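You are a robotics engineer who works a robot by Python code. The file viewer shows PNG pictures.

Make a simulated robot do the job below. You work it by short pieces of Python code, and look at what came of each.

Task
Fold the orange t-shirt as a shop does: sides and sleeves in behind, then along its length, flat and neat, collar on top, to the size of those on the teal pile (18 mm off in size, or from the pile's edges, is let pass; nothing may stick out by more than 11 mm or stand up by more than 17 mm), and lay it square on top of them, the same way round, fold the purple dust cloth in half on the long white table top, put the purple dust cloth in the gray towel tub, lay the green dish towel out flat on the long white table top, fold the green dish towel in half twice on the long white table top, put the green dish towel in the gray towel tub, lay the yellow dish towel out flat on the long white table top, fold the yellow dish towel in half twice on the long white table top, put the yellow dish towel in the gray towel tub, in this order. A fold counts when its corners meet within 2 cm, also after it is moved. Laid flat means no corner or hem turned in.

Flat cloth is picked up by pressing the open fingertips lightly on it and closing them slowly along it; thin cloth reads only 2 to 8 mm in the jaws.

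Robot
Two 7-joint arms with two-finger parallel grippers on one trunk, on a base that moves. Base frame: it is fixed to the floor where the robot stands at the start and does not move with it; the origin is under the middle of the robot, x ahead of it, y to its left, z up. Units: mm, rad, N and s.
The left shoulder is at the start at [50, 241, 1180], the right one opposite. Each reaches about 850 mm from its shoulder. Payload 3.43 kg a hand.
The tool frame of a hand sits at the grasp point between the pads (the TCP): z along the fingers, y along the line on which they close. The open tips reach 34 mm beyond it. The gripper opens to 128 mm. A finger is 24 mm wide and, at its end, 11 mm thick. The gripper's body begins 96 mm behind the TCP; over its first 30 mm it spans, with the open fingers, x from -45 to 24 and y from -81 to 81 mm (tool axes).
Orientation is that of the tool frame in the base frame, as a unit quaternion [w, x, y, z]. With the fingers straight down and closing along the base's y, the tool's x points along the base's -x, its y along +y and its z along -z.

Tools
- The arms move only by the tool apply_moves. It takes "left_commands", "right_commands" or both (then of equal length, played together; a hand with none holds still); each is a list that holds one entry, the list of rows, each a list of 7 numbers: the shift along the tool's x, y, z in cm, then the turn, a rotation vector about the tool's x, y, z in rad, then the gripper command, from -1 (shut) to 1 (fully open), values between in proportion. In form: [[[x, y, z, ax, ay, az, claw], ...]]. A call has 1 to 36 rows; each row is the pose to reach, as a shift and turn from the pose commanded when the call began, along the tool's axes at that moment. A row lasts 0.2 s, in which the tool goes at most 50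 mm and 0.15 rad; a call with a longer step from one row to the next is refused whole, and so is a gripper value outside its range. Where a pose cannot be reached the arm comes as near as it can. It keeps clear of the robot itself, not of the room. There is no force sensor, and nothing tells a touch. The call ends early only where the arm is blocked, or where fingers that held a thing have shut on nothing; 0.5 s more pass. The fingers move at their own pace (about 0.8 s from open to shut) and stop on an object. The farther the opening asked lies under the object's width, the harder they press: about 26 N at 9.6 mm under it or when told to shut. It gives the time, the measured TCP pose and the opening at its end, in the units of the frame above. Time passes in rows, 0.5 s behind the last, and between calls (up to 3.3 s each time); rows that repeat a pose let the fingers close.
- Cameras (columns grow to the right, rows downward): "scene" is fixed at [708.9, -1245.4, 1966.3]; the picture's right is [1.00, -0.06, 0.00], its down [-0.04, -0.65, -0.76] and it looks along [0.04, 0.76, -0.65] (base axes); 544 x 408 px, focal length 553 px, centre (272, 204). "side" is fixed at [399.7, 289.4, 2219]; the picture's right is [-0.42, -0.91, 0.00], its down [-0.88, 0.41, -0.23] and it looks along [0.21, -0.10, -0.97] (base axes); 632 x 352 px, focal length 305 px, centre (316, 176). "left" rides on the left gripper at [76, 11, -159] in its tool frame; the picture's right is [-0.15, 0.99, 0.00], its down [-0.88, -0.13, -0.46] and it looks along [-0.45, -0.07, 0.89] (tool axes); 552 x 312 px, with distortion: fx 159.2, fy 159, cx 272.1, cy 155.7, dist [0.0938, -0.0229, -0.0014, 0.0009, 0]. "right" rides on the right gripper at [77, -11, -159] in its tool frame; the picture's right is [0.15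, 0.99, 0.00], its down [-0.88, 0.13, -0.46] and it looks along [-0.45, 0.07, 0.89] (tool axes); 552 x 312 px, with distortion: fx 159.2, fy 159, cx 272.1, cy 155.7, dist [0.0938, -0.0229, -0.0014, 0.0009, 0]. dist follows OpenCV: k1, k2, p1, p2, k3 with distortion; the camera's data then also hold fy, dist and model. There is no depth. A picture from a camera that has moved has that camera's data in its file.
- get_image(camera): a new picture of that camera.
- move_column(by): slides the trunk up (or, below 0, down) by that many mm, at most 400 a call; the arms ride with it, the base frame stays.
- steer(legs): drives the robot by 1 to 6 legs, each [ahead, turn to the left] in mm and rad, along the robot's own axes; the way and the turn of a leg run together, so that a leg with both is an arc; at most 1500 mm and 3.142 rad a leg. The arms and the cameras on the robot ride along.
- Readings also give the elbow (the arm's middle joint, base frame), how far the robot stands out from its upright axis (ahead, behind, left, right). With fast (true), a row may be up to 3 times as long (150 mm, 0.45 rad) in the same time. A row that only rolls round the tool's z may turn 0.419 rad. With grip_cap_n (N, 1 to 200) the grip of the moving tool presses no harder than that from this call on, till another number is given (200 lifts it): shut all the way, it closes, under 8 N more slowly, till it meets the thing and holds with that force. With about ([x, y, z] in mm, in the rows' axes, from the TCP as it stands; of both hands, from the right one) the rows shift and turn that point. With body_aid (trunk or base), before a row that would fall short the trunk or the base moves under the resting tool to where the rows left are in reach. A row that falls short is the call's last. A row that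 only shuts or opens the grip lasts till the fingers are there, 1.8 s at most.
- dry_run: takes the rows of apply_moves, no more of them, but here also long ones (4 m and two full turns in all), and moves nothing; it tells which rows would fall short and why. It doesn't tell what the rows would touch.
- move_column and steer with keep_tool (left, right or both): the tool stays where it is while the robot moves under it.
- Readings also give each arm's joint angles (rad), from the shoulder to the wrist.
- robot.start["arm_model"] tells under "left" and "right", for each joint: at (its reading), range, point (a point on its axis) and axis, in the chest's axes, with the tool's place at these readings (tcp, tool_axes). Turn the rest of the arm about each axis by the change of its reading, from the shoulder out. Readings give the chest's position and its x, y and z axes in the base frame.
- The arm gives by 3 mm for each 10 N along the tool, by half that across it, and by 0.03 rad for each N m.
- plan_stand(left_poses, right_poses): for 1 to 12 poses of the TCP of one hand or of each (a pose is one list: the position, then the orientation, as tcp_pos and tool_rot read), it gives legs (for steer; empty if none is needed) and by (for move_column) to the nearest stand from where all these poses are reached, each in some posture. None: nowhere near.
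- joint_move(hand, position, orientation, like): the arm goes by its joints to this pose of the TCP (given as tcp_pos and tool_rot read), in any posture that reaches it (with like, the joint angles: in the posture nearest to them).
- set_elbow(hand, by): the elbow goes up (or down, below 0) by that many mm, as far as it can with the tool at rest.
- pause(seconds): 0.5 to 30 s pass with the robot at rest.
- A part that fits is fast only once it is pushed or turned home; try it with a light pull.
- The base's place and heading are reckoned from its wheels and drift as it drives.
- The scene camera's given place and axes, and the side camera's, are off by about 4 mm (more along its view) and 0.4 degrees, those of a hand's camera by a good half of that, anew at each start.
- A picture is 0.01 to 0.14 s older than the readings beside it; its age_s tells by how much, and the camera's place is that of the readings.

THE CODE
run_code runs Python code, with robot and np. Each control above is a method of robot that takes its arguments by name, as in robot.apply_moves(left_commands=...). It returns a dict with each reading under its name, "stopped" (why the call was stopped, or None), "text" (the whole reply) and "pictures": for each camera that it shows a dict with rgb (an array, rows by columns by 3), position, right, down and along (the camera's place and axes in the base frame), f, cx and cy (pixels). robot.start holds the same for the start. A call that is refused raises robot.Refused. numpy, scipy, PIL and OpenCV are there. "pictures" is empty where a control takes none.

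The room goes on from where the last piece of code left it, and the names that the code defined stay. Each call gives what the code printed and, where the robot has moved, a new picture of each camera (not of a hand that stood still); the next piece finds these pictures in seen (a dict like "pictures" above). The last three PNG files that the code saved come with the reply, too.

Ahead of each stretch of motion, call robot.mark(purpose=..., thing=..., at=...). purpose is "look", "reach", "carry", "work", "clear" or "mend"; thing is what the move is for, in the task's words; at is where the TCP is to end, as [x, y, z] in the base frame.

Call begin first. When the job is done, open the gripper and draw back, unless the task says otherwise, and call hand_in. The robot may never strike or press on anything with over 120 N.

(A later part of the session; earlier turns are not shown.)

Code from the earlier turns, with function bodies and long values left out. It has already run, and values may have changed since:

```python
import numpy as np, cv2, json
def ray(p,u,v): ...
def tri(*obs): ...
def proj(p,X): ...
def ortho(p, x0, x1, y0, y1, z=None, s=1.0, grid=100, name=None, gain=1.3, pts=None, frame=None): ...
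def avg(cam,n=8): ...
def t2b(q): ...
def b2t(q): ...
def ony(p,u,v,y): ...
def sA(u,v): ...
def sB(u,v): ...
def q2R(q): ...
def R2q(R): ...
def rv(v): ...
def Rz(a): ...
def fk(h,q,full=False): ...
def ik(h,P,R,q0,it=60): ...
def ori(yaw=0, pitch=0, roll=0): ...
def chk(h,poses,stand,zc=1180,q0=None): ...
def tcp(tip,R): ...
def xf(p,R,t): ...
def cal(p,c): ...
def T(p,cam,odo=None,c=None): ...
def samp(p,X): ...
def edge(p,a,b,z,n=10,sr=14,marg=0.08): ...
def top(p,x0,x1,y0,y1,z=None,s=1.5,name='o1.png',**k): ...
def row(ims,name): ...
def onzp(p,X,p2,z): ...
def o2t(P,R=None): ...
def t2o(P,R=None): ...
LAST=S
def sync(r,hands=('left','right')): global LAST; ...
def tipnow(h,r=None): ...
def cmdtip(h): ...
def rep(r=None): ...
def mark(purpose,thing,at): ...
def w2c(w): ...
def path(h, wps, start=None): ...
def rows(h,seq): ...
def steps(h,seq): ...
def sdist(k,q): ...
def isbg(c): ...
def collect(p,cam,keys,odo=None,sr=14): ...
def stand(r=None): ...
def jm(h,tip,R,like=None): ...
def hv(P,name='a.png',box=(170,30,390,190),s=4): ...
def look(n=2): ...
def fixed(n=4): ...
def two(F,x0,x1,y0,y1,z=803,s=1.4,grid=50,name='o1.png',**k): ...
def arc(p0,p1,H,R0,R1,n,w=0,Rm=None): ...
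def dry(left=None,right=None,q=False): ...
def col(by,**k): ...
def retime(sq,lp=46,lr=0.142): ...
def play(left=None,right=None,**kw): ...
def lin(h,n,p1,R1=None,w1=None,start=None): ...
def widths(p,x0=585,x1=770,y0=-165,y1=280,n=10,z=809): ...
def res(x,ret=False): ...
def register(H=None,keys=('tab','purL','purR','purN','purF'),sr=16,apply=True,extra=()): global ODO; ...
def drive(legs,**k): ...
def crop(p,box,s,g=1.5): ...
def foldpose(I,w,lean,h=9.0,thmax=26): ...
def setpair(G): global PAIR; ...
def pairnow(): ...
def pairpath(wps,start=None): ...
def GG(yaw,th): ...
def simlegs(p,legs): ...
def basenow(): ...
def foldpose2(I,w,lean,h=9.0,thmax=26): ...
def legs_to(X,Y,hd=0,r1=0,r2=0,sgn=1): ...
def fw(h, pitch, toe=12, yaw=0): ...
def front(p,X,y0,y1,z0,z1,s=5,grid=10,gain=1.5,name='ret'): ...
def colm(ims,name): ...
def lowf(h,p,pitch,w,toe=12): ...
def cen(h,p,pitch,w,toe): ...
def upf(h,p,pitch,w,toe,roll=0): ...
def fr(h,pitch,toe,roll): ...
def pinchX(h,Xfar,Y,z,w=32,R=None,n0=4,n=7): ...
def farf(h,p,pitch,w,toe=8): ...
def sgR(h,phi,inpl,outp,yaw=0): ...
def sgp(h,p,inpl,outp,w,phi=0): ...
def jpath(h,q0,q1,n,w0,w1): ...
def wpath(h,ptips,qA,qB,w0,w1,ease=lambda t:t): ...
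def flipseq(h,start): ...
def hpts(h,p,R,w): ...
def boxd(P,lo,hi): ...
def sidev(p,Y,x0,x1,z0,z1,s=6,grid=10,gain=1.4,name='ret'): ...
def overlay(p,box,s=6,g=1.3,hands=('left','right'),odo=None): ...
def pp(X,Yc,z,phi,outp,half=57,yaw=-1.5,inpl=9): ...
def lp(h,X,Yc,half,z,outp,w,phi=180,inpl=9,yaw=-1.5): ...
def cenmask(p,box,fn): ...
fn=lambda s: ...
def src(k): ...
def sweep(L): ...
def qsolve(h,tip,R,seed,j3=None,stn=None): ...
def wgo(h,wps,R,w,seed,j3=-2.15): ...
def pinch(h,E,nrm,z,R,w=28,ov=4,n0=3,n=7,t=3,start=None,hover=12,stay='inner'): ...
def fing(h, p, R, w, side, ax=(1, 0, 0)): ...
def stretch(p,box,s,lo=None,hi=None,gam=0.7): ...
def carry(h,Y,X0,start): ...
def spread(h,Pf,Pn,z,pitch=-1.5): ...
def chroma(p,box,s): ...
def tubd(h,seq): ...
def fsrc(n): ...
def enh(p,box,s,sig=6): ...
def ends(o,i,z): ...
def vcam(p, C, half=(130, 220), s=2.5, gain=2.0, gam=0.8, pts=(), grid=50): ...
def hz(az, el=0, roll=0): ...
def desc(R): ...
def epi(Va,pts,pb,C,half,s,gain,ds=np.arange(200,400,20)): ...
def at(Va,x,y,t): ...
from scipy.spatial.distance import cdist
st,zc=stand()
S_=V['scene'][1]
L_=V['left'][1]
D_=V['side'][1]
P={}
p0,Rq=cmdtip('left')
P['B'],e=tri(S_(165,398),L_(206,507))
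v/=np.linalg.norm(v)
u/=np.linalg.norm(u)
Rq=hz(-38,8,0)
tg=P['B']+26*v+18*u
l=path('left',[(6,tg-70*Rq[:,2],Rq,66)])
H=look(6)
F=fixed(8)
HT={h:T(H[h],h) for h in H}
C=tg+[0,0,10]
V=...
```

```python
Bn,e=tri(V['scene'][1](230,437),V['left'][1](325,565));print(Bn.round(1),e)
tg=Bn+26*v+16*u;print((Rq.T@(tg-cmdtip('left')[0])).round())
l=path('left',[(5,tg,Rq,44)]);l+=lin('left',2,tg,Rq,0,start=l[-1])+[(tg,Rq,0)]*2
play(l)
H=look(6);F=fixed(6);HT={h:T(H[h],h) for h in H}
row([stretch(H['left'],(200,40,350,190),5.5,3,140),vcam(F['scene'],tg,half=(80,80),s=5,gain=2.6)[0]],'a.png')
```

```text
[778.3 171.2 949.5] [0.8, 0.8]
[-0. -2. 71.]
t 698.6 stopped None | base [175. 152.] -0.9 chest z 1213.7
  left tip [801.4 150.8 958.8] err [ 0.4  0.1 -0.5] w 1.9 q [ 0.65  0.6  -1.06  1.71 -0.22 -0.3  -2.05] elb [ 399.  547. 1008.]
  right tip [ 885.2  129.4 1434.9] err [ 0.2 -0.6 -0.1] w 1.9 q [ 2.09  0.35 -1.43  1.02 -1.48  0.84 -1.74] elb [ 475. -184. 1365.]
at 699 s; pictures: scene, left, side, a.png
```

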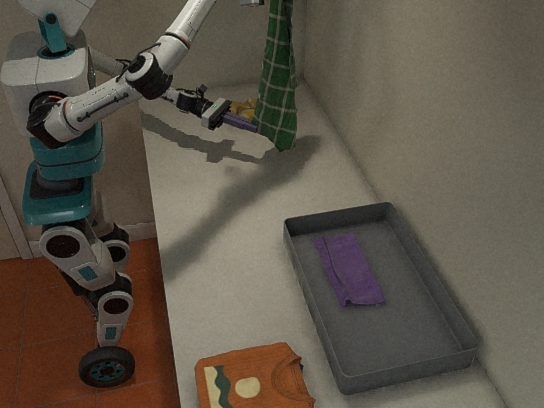

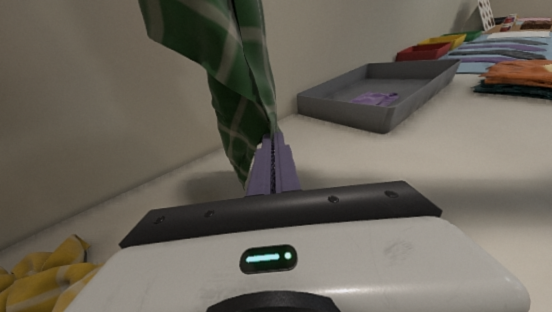

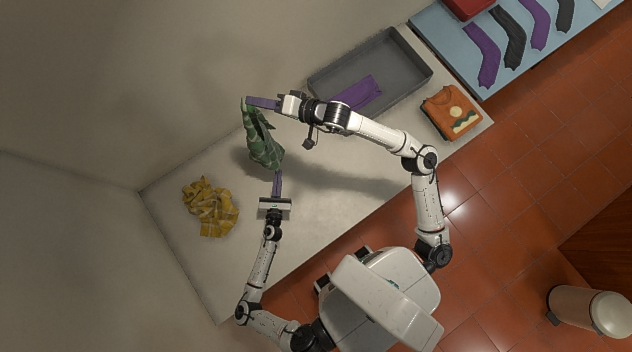

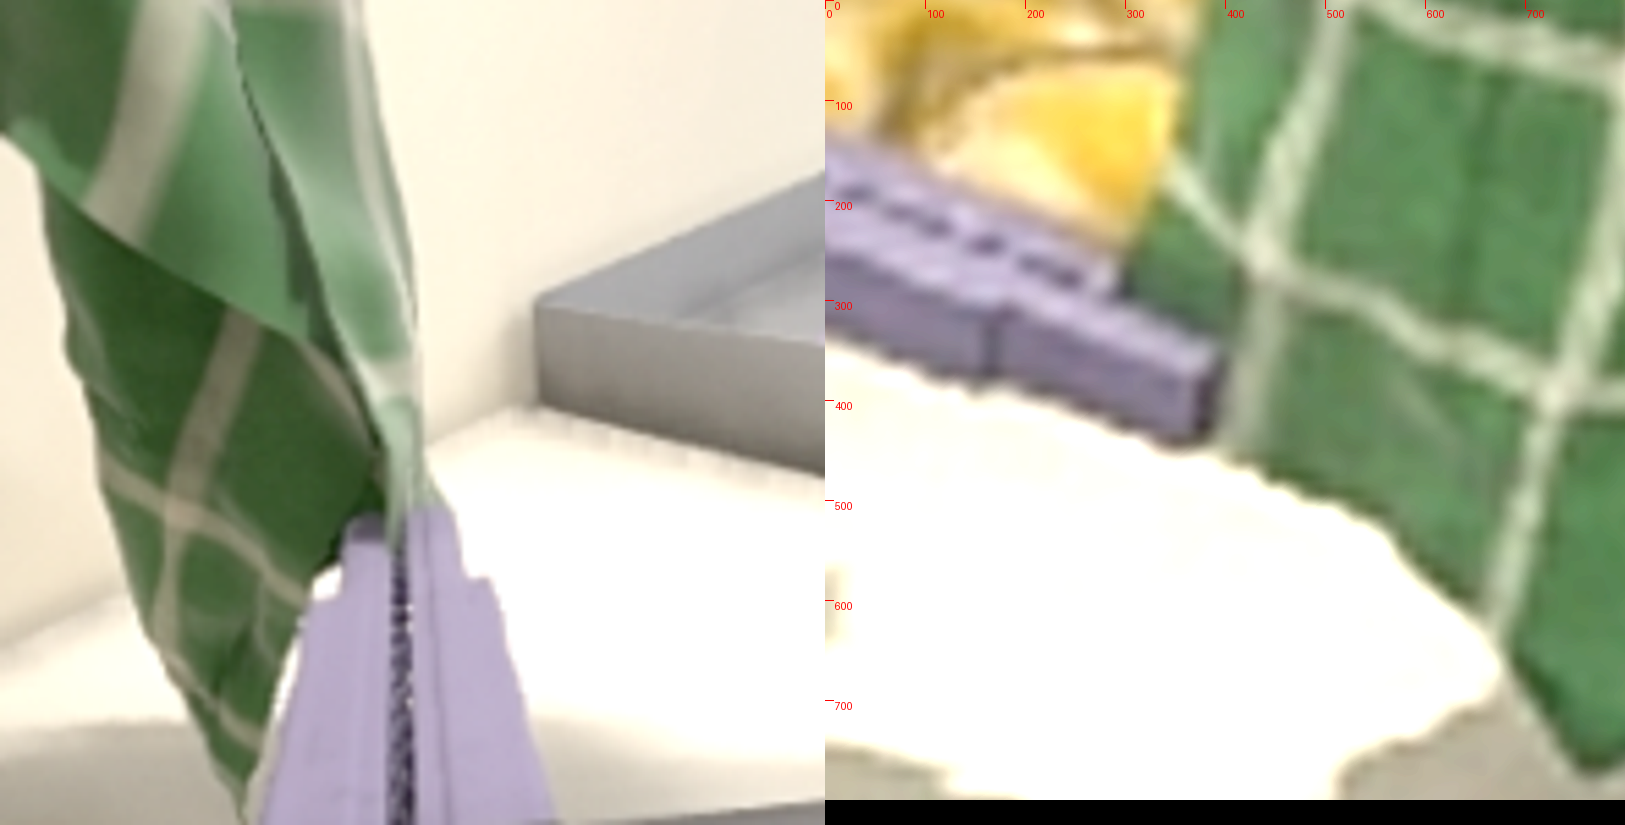

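```python
pl0=cmdtip('left')[0];pr0=cmdtip('right')[0]
YC=95;RLs=hz(-4,40,90);RRs=hz(4,40,-90)
l=wgo('left',[(9,(870,280,1075)),(11,(975,YC+238,1185))],RLs,0,[1.6,0.5,-1.3,1.2,-1.3,1.0,-1.5],j3=-1.3)
rr=path('right',[(9,(915,-5,1365),hz(20,28,-102),0),(11,(975,YC-238,1185),RRs,0)])
print([round(np.linalg.norm(a[0]-b[0])) for a,b in zip(l,rr)])
print([round(cdist(hpts('left',*a),hpts('right',*b)).min()) for a,b in zip(l,rr)])
print([desc(x[1]).tolist() for x in l[1::3]])
st,zc=stand()
_=chk('left',[(tcp(*x[:2]),x[1]) for x in l[1::3]],st,zc,LAST['left_joint angles'])
_=chk('right',[(tcp(*x[:2]),x[1]) for x in rr[1::3]],st,zc,LAST['right_joint angles'])
dry(l,rr)
```

```text
left target q [ 1.71  0.39 -1.3   0.95 -2.08  1.14 -1.04] 0.0
[480, 469, 455, 440, 427, 417, 412, 410, 409, 408, 407, 408, 413, 421, 431, 443, 455, 466, 473, 476]
[360, 364, 367, 372, 378, 384, 384, 383, 382, 381, 374, 364, 353, 341, 330, 321, 314, 307, 299, 291]
[[-39.8, 5.8, 5.3], [-43.2, 4.0, 21.0], [-45.9, 8.5, 38.8], [-45.0, 18.7, 53.5], [-35.4, 29.4, 67.3], [-19.2, 36.7, 80.1], [-4.0, 40.0, 90.0]]
left [781. 186. 973.] err 0.0 0.0 q [ 0.66  0.64 -1.04  1.69 -0.27 -0.2  -2.08] elb [ 398.  558. 1015.]
left [ 806.  240. 1015.] err 0.0 0.0 q [ 0.82  0.79 -1.1   1.64 -0.29 -0.01 -2.16] elb [ 406.  595. 1062.]
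left [ 838.  294. 1067.] err 0.0 0.0 q [ 1.22  0.92 -1.42  1.54 -0.31  0.17 -2.17] elb [ 424.  622. 1146.]
left [ 868.  317. 1111.] err 0.0 0.0 q [ 1.71  0.86 -1.88  1.41 -0.45  0.28 -1.99] elb [ 446.  610. 1238.]
left [ 904.  331. 1156.] err 0.0 0.0 q [ 2.08  0.64 -2.27  1.27 -0.59  0.34 -1.71] elb [ 462.  561. 1327.]
left [ 935.  337. 1192.] err 0.1 0.0 q [ 2.22  0.37 -2.51  1.09 -0.74  0.44 -1.37] elb [ 473.  488. 1378.]
left [ 949.  335. 1207.] err 0.2 0.0 q [ 2.21  0.22 -2.53  0.95 -0.99  0.62 -1.07] elb [ 484.  441. 1382.]
right [ 861.  100. 1441.] err 0.0 0.0 q [ 2.1   0.37 -1.45  1.03 -1.49  0.85 -1.71] elb [ 474. -189. 1365.]
right [ 870.   53. 1420.] err 0.0 0.0 q [ 2.11  0.43 -1.49  1.07 -1.52  0.9  -1.6 ] elb [ 467. -208. 1363.]
right [ 883.   -1. 1391.] err 0.0 0.0 q [ 2.11  0.49 -1.55  1.07 -1.55  0.96 -1.51] elb [ 462. -223. 1358.]
right [ 898.  -44. 1352.] err 0.0 0.0 q [ 2.07  0.53 -1.6   1.06 -1.58  0.97 -1.42] elb [ 462. -234. 1347.]
right [ 919.  -90. 1291.] err 0.0 0.0 q [ 2.    0.55 -1.65  1.03 -1.62  0.96 -1.31] elb [ 468. -242. 1327.]
right [ 940. -129. 1233.] err 0.0 0.0 q [ 1.92  0.54 -1.69  0.93 -1.64  0.94 -1.26] elb [ 478. -238. 1306.]
right [ 949. -145. 1207.] err 0.0 0.0 q [ 1.88  0.52 -1.7   0.86 -1.63  0.93 -1.25] elb [ 484. -233. 1296.]
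left steps (np.float64(28.7), 0.111) right steps (np.float64(27.5), 0.058) every row is in reach
at 699 s; pictures: scene, side
```

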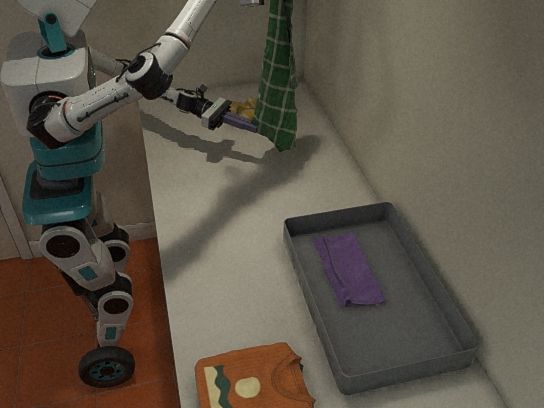

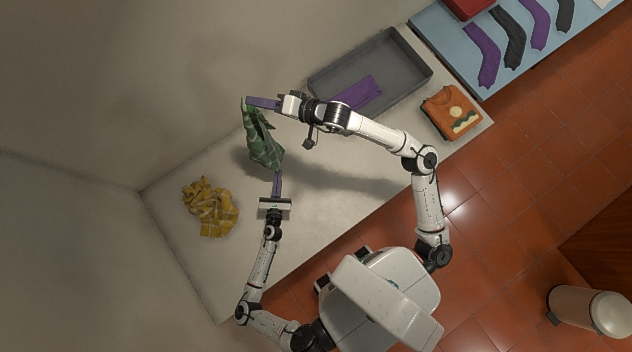

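```python
l=wgo('left',[(9,(870,275,1085)),(11,(975,YC+234,1185))],RLs,0,[1.6,0.5,-1.3,1.2,-1.3,1.0,-1.5],j3=-1.5)
rr=path('right',[(9,(915,-5,1370),hz(20,28,-102),0),(11,(975,YC-234,1185),RRs,0)])
assert dry(l,rr)
mark('work','green dish towel',(949,YC+236,1207))
play(l,rr)
H=look(2)
```

```text
left target q [ 1.8   0.39 -1.5   0.94 -1.93  1.06 -1.  ] 0.0
left steps (np.float64(29.1), 0.105) right steps (np.float64(27.8), 0.058) every row is in reach
t 703.1 stopped None | base [175. 152.] -0.9 chest z 1214.0
  left tip [ 975.   328.2 1184.7] err [-0.  -0.8 -0.3] w 1.9 q [ 2.17  0.24 -2.42  0.94 -1.13  0.67 -1.01] elb [ 488.  448. 1374.]
  right tip [ 975.3 -139.7 1185.3] err [ 0.3 -0.7  0.3] w 1.9 q [ 1.88  0.52 -1.7   0.86 -1.63  0.93 -1.25] elb [ 486. -232. 1297.]
at 705 s; pictures: scene, right, left, side
```

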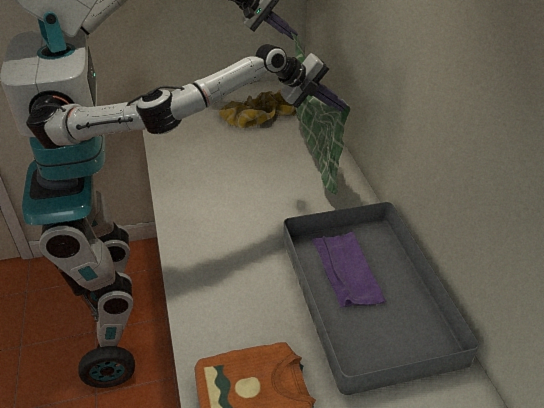

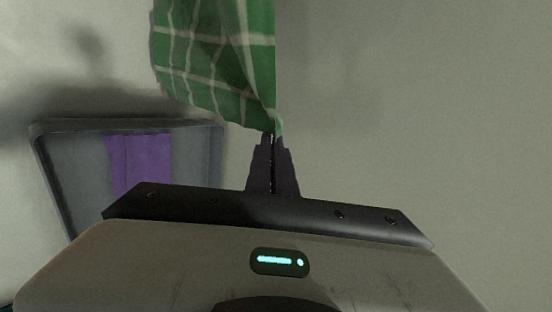

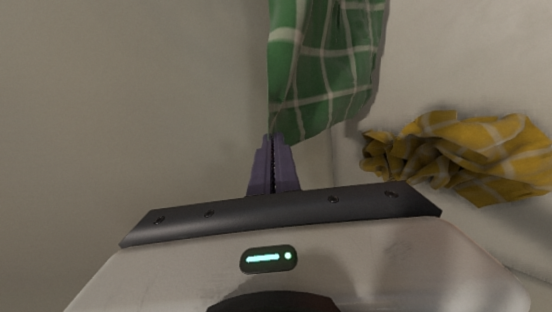

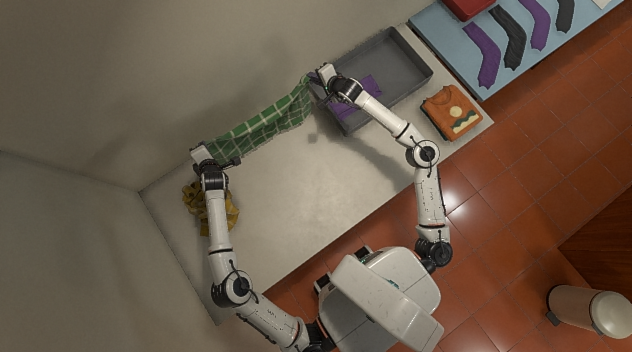

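```python
H=look(4);F=fixed(6);HT={h:T(H[h],h) for h in H}
row([stretch(H[h],(130,0,420,190),3,3,130) for h in H],'a.png')
row([front(F['side'],975,-200,390,800,1230,s=1.6,grid=50,gain=1.6),stretch(F['scene'],(220,0,370,200),3.4,10,150)],'b.png')
```

```text
at 706 s; pictures: a.png, b.png
```

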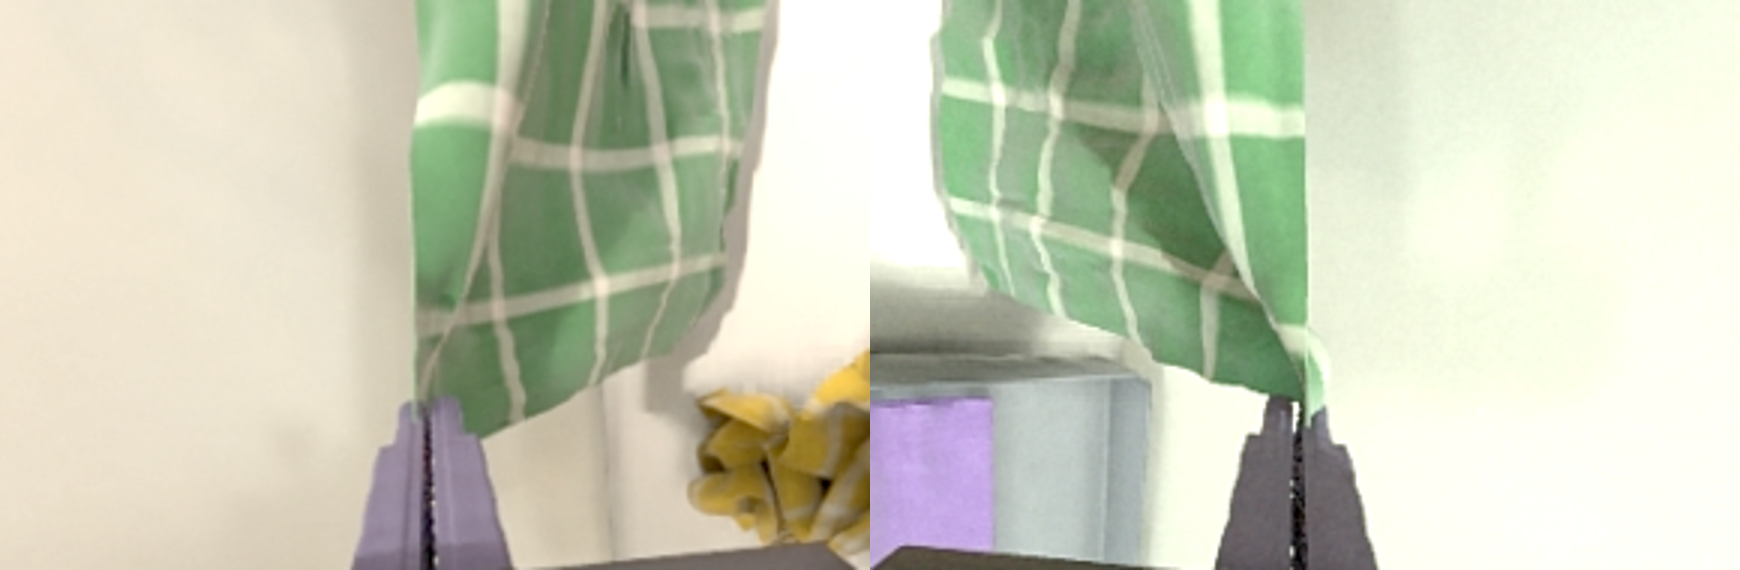

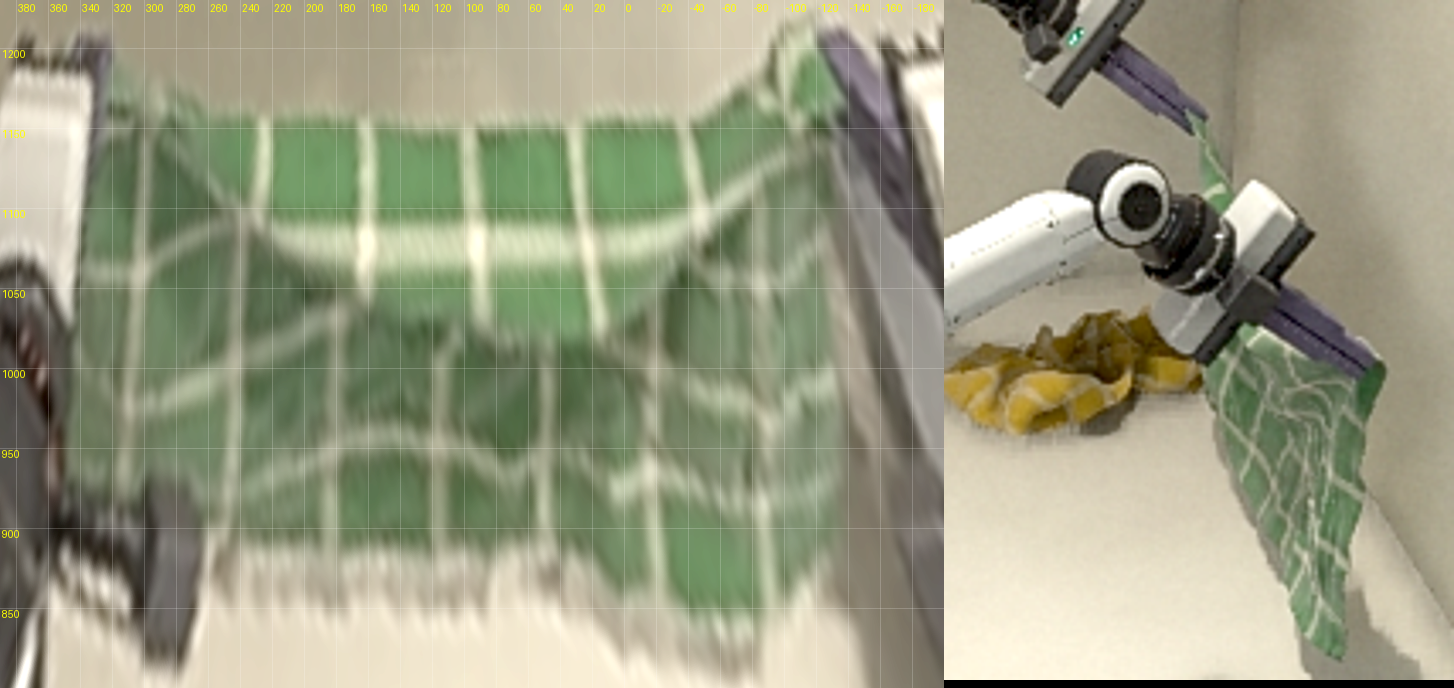

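```python
def both(wps,half,az=4,start=None):
    # wps: (n,X,z,el[,half])
    S={}
    for h,s in(('left',1),('right',-1)):
        S[h]=path(h,[(w[0],(w[1],YC+s*(w[4] if len(w)>4 else half),w[2]),hz(-s*az,w[3],90*s),0) for w in wps])
    return S
S=both([(4,968,1135,40),(10,790,975,40)],240,az=2)
assert dry(S['left'],S['right'])
mark('work','green dish towel',(790,YC+240,975))
play(S['left'],S['right'],show=False)
drive([[-195,0.012]])
H=look(4);F=fixed(6);HT={h:T(H[h],h) for h in H}
two(F,400,1000,-220,420,z=802,s=1.4,name='a.png',gain=1.7)
row([stretch(H[h],(130,0,420,190),3,3,130) for h in H],'b.png')
```

```text
left steps (np.float64(33.3), 0.012) right steps (np.float64(33.3), 0.012) every row is in reach
t 711.3 stopped None | base [-16. 157.] -0.3 chest z 1213.1
  left tip [595.5 345.7 975.3] err [0. 0. 0.] w 1.9 q [ 1.89  0.75 -2.18  2.   -2.51  0.97  0.1 ] elb [ 264.  592. 1277.]
  right tip [ 601.9 -134.1  975.2] err [0. 0. 0.] w 1.9 q [ 1.66  1.08 -1.89  1.96 -2.47  0.86 -0.32] elb [ 193. -353. 1221.]
at 712 s; pictures: scene, right, left, side, a.png, b.png
```

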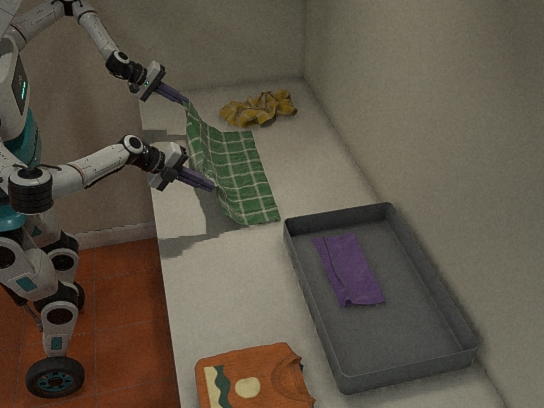

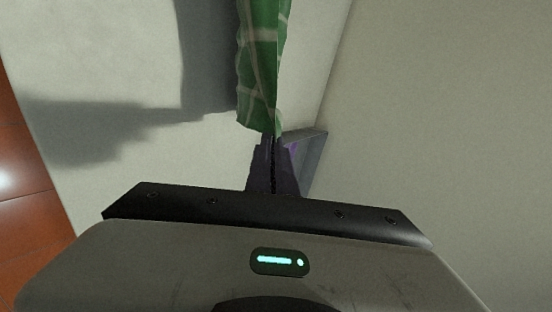

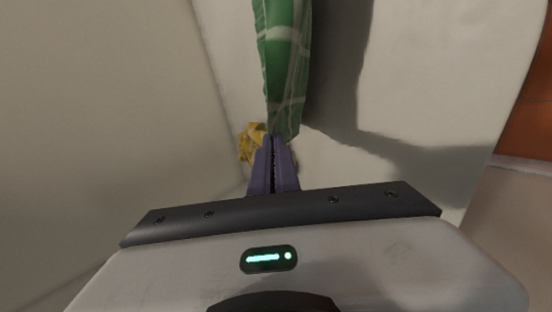

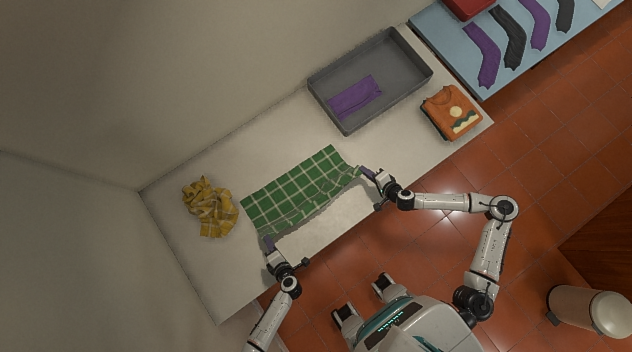

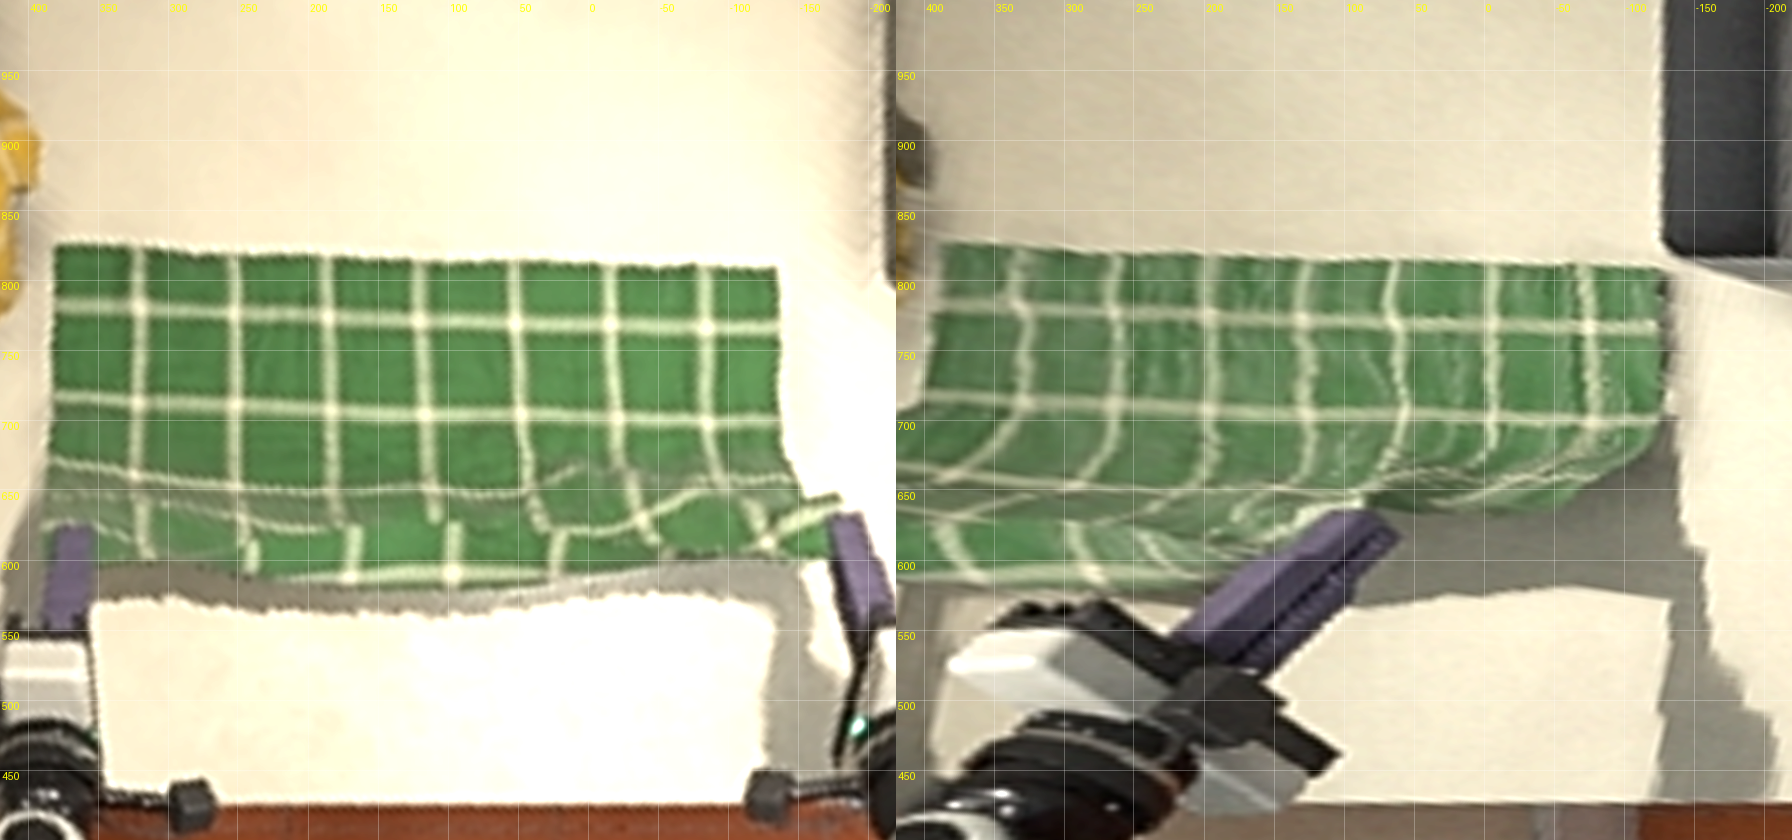

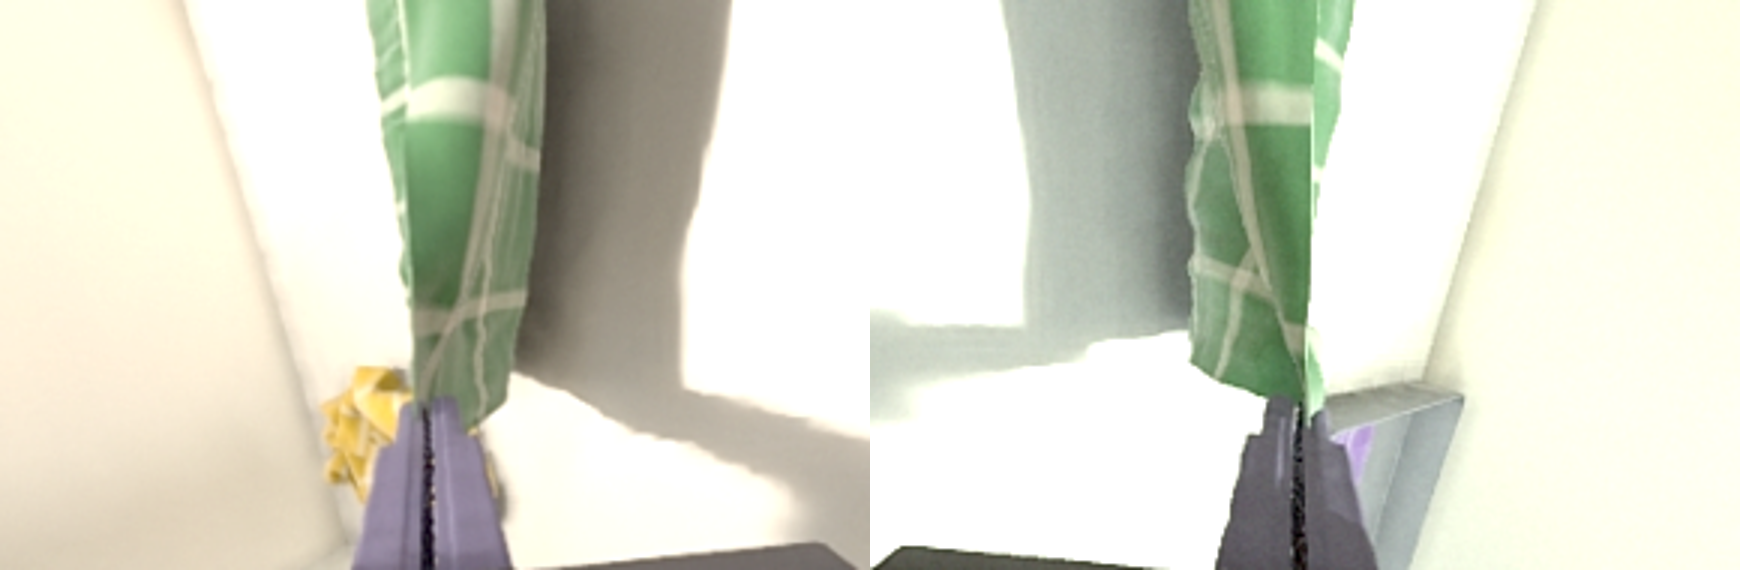

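```python
H=look(8);HT={h:T(H[h],h) for h in H}
for h,(a,b) in (('left',(230,520)),('right',(-330,-20))):
    e=edge(HT[h],(426,a),(426,b),800.5,n=8,sr=30);print(h,e[:,:2].round(1).T)
row([overlay(F['side'],(235,215,320,305),8),overlay(F['side'],(345,140,430,230),8)],'a.png')
row([overlay(F['scene'],(120,50,230,130),7),overlay(F['scene'],(130,130,240,210),7)],'b.png')
```

```text
left [[425.5 407.1 409.6 445.2]
 [392.4 427.2 462.  496.8]]
right [[ 452.9  425.2  425.3]
 [-305.2 -268.  -230.8]]
at 712 s; pictures: a.png, b.png
```

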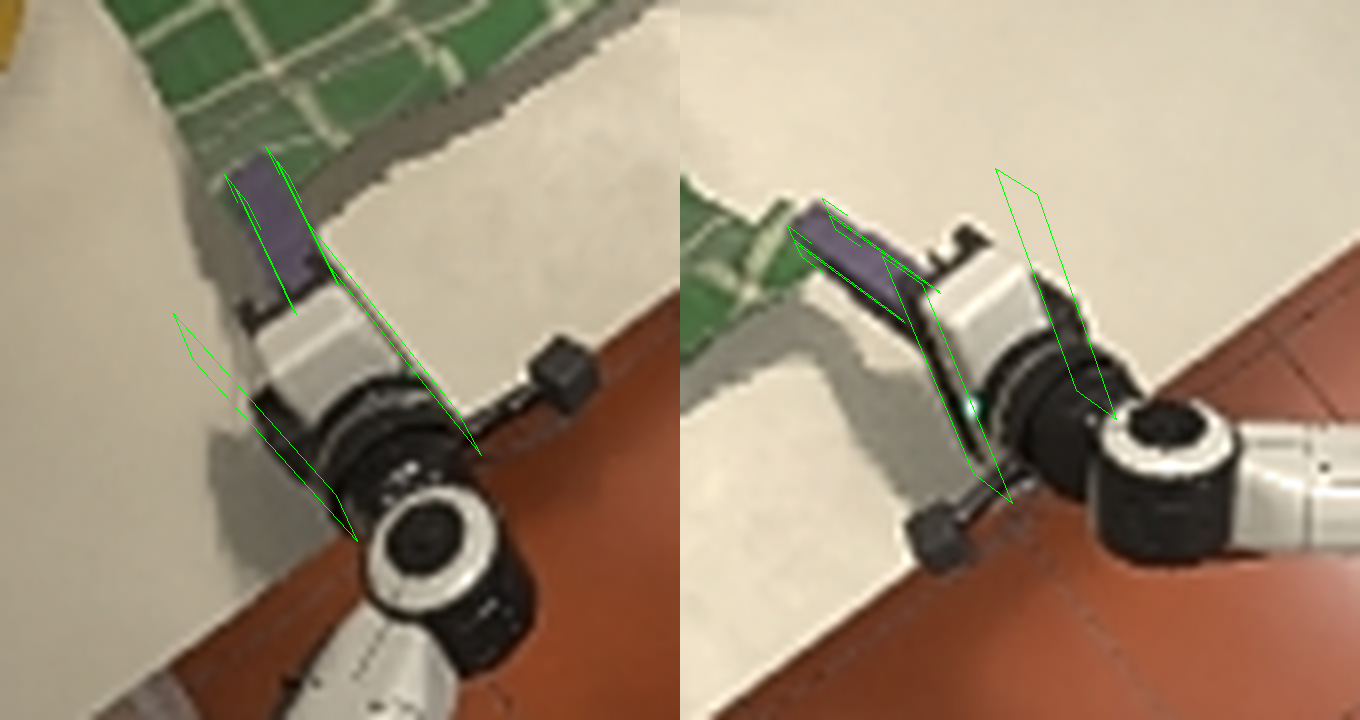

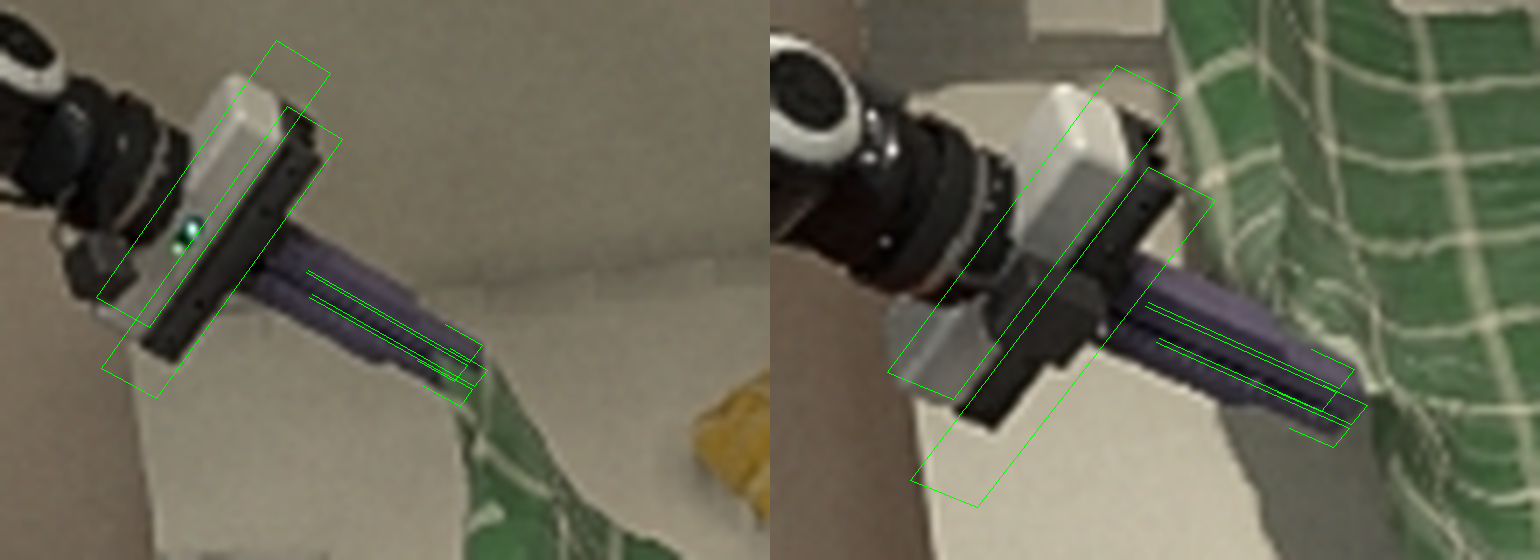

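```python
S={}
for h,s,X,Y in(('left',1,455,353),('right',-1,468,-128)):
    S[h]=path(h,[(5,(X+70,Y-2,885),hz(-s*2+1,42,90*s),0),(6,(X,Y,812),hz(-s*2+1.5,42,90*s),0)])
st,zc=stand()
for h in S: _=chk(h,[(tcp(*x[:2]),x[1]) for x in S[h][4::3]],st,zc,LAST[h+'_joint angles'])
assert dry(S['left'],S['right'])
mark('work','green dish towel',(430,353,835))
play(S['left'],S['right'])
H=look(6);F=fixed(8);HT={h:T(H[h],h) for h in H}
two(F,400,850,-200,420,z=802,s=1.5,name='a.png',gain=1.7)
row([stretch(H[h],(190,50,360,190),5,3,130) for h in H],'b.png')
```

```text
left [500. 351. 908.] err 0.1 0.0 q [ 1.68  0.79 -2.25  2.14 -2.82  1.09  0.32] elb [ 264.  602. 1225.]
left [455. 353. 860.] err 38.4 0.18 q [ 1.53  0.78 -2.3   2.2  -2.84  1.21  0.44] elb [ 264.  601. 1190.]
left [430. 353. 835.] err 59.6 0.27 q [ 1.51  0.72 -2.41  2.22 -2.84  1.28  0.58] elb [ 275.  587. 1183.]
right [ 513. -131.  908.] err 0.1 0.0 q [ 1.44  1.14 -1.94  2.08 -2.8   0.86 -0.09] elb [ 175. -362. 1187.]
right [ 469. -130.  860.] err 10.5 0.05 q [-0.04  0.77 -0.33  2.13 -2.84  1.02 -0.93] elb [  40. -299.  985.]
right [ 443. -130.  835.] err 13.7 0.07 q [-0.24  0.16  0.09  2.14 -2.84  1.08 -1.63] elb [ -22. -139.  911.]
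left steps (np.float64(29.7), 0.01) right steps (np.float64(28.7), 0.01) left hand would fall short: row 6, 7, 8, 9, 10, 11 (row 6: joint 5 at its end (1 is at the shoulder); short by 5.0 mm and 0.0 rad; another posture of the arm reaches the last pose; with body_aid the robot looks for a place from which the rows are in reach)
right hand would fall short: row 8, 9, 10, 11 (row 8: joint 5 at its end (1 is at the shoulder); short by 15.0 mm and 0.0 rad; another posture of the arm reaches the last pose; with body_aid the robot looks for a place from which the rows are in reach)
Traceback (most recent call last):
  File "code263", line 6, in <module>
    assert dry(S['left'],S['right'])
           ~~~^^^^^^^^^^^^^^^^^^^^^^
AssertionError
at 712 s; pictures: scene, side
```

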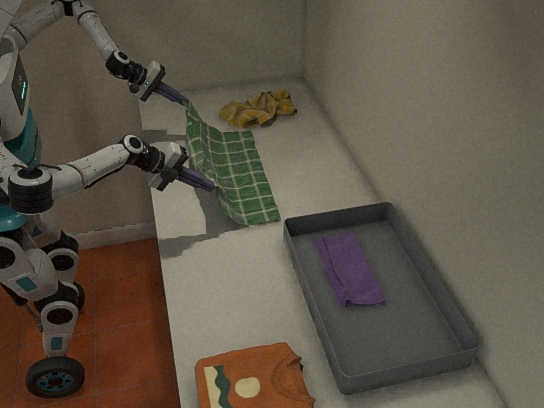

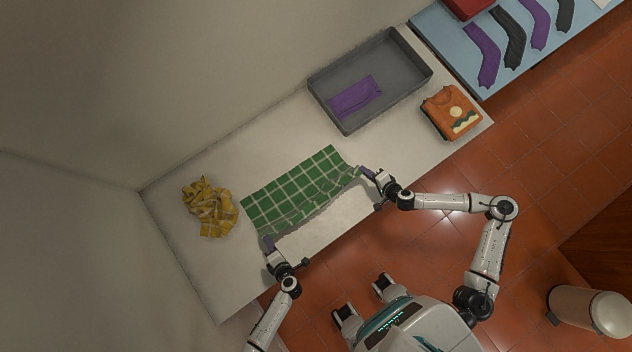

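```python
for dz,el,toe in((0,58,12),(-100,48,8),(-150,42,6),(0,52,20)):
    print(dz,el,toe)
    for h,s,X,Y in(('left',1,455,353),('right',-1,468,-128)):
        R=hz(-s*toe+1.5,el,90*s)
        print('  ',h,[qsolve(h,(X,Y,812),R,LAST[h+'_joint angles'],j3,(st,zc+dz))[0].round(2)[3:].tolist() for j3 in(-2.2,-1.8)])
```

```text
0 58 12
   left [[2.13, -2.62, 0.92, -0.03], [2.13, -2.6, 1.04, -0.26]]
   right [[2.05, -2.49, 0.69, -0.4], [2.05, -2.45, 0.79, -0.58]]
-100 48 8
   left [[2.38, -2.67, 1.11, 0.1], [2.38, -2.67, 1.21, -0.11]]
   right [[2.3, -2.57, 0.83, -0.32], [2.3, -2.54, 0.88, -0.43]]
-150 42 6
   left [[2.49, -2.7, 1.22, 0.17], [2.49, -2.7, 1.31, -0.03]]
   right [[2.41, -2.61, 0.9, -0.28], [2.41, -2.59, 0.93, -0.36]]
0 52 20
   left [[2.15, -2.84, 0.8, -0.08], [2.15, -2.77, 0.86, -0.33]]
   right [[2.04, -2.65, 0.51, -0.47], [2.04, -2.55, 0.58, -0.68]]
at 712 s; pictures: none, as the robot has not moved
```

```python
S={}
for h,s,X,Y in(('left',1,456,353),('right',-1,469,-128)):
    S[h]=path(h,[(5,(X+70,Y-2,885),hz(-s*5+1,51,90*s),0),(6,(X,Y,809.5),hz(-s*7+1.5,58,90*s),0)])
assert dry(S['left'],S['right'])
mark('work','green dish towel',(438,353,838))
play(S['left'],S['right'])
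H=look(6);F=fixed(8);HT={h:T(H[h],h) for h in H}
two(F,400,850,-200,420,z=802,s=1.5,name='a.png',gain=1.7)
row([stretch(H[h],(190,50,360,190),5,3,130) for h in H],'b.png')
```

```text
left steps (np.float64(28.2), 0.052) right steps (np.float64(27.2), 0.053) every row is in reach
t 715.4 stopped None | base [-18. 153.] -0.2 chest z 1212.6
  left tip [456.6 352.9 809.4] err [ 0.6 -0.1 -0.1] w 1.9 q [ 1.49  0.87 -2.13  2.12 -2.62  1.01  0.04] elb [ 245.  619. 1185.]
  right tip [ 469.7 -128.   808.8] err [ 0.7 -0.  -0.7] w 1.9 q [ 1.44  1.14 -2.04  2.05 -2.53  0.79 -0.33] elb [ 174. -363. 1184.]
at 715 s; pictures: scene, right, left, side, a.png, b.png
```

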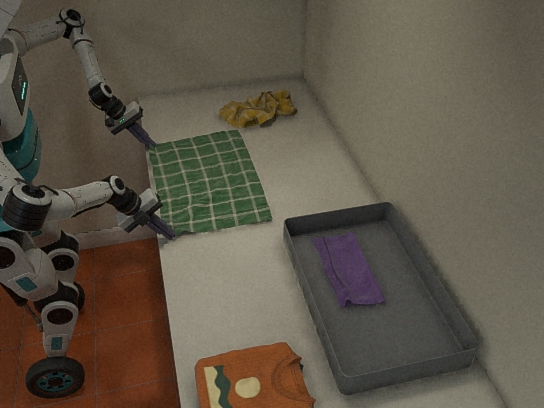

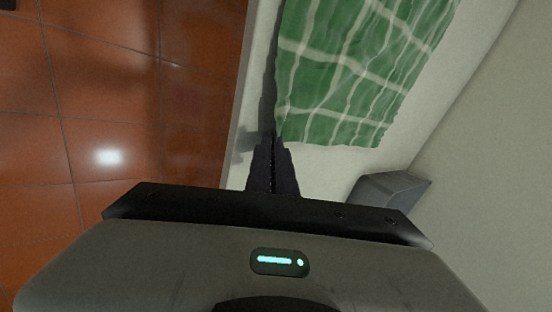

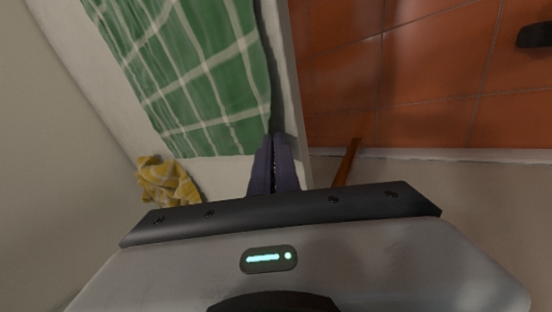

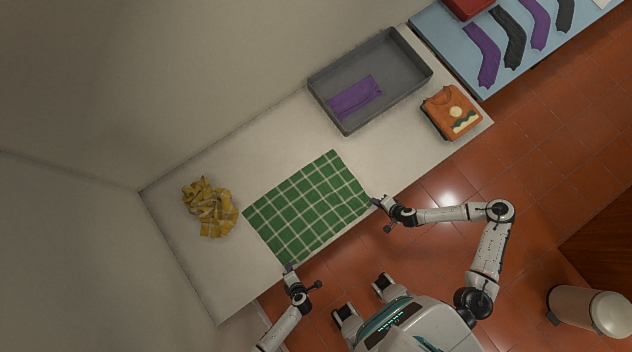

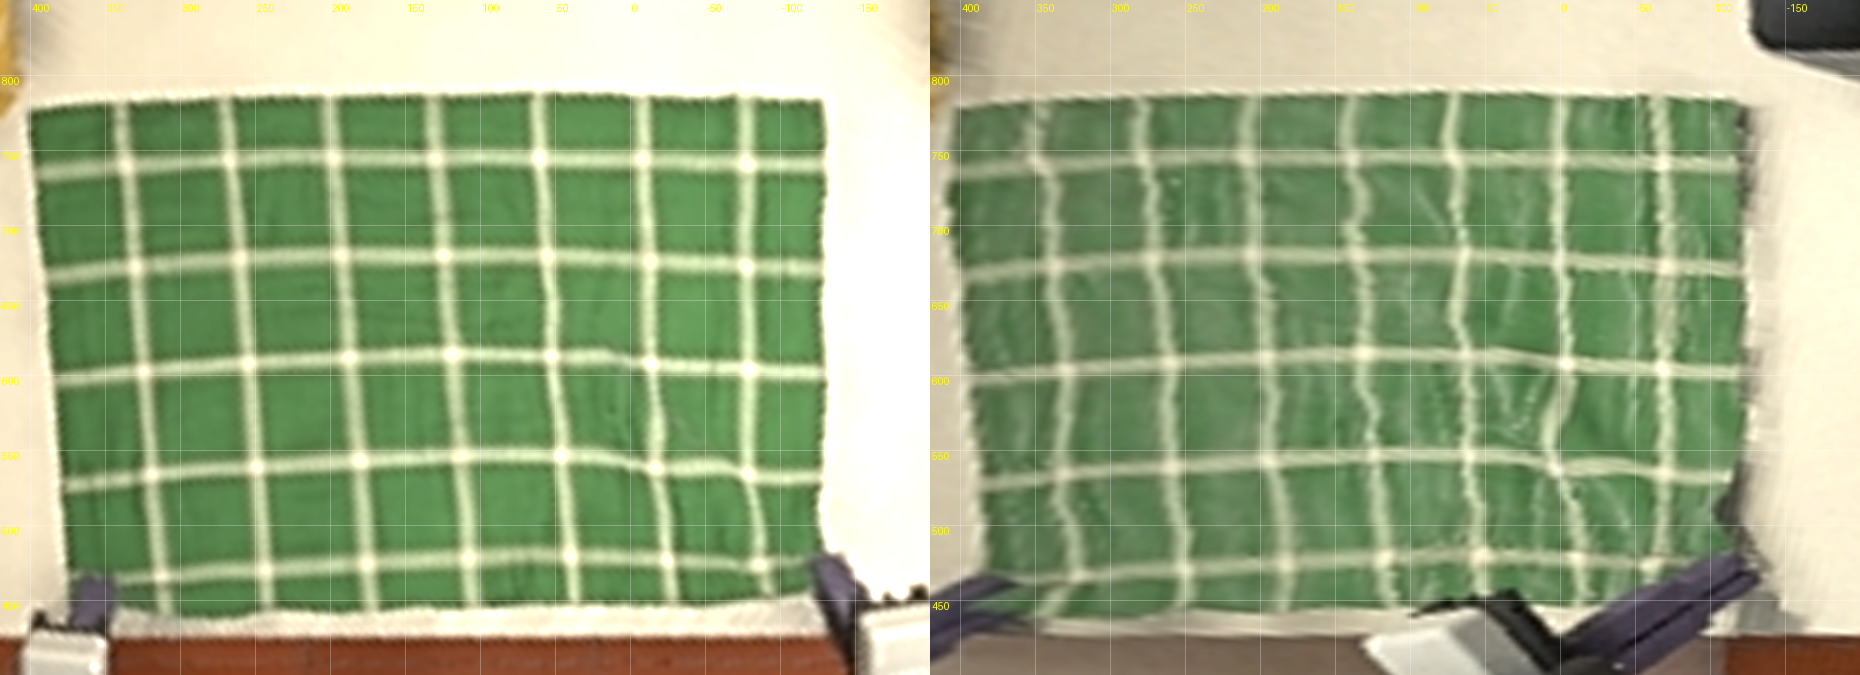

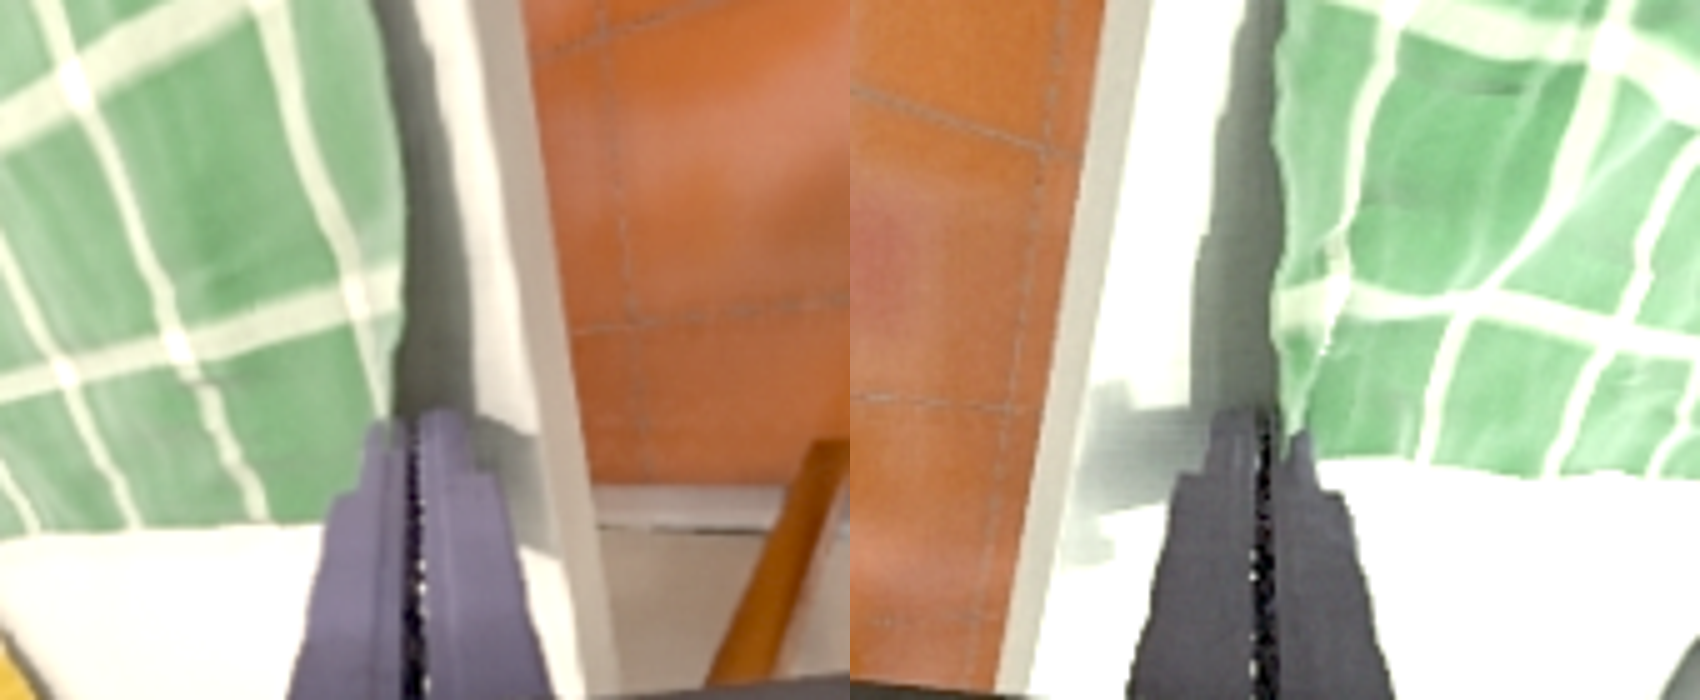

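```python
S={}
for h,s in(('left',1),('right',-1)):
    p,R=cmdtip(h)
    a=fing(h,p+[-14,0,1.5],R,32,-1);b=fing(h,p+[-34,0,2],R,64,-1)
    S[h]=[(p+[0,0,3],R,32),(a[0],R,64),b,b]
    S[h]+=path(h,[(5,b[0]+[10,0,75],hz(-s*5,70,90*s),56)],start=b)
assert dry(S['left'],S['right'])
mark('clear','green dish towel',(448,353,935))
play(S['left'],S['right'])
H=look(6);F=fixed(8);HT={h:T(H[h],h) for h in H}
two(F,400,850,-200,420,z=802,s=1.5,name='a.png',gain=1.7)
row([top(HT['left'],400,560,280,420,z=802,s=5,name='ret',grid=10,gain=1.9),top(HT['right'],400,560,-190,-50,z=802,s=5,name='ret',grid=10,gain=1.9)],'b.png')
stretch(F['scene'],(135,120,290,250),7,15,170).save('c.png')
```

```text
left steps (np.float64(23.6), 0.062) right steps (np.float64(23.6), 0.065) every row is in reach
t 717.7 stopped None | base [-18. 153.] -0.2 chest z 1210.8
  left tip [459.4 350.7 903.7] err [0.4 0.3 0.3] w 57.6 q [ 1.81  0.86 -2.04  2.09 -1.92  1.11 -0.33] elb [ 246.  617. 1254.]
  right tip [ 472.3 -123.7  903.2] err [ 0.5  0.3 -0.3] w 56.1 q [ 1.75  1.08 -1.97  2.03 -1.89  1.1  -0.62] elb [ 191. -354. 1233.]
at 718 s; pictures: scene, right, left, side, a.png, b.png, c.png
```

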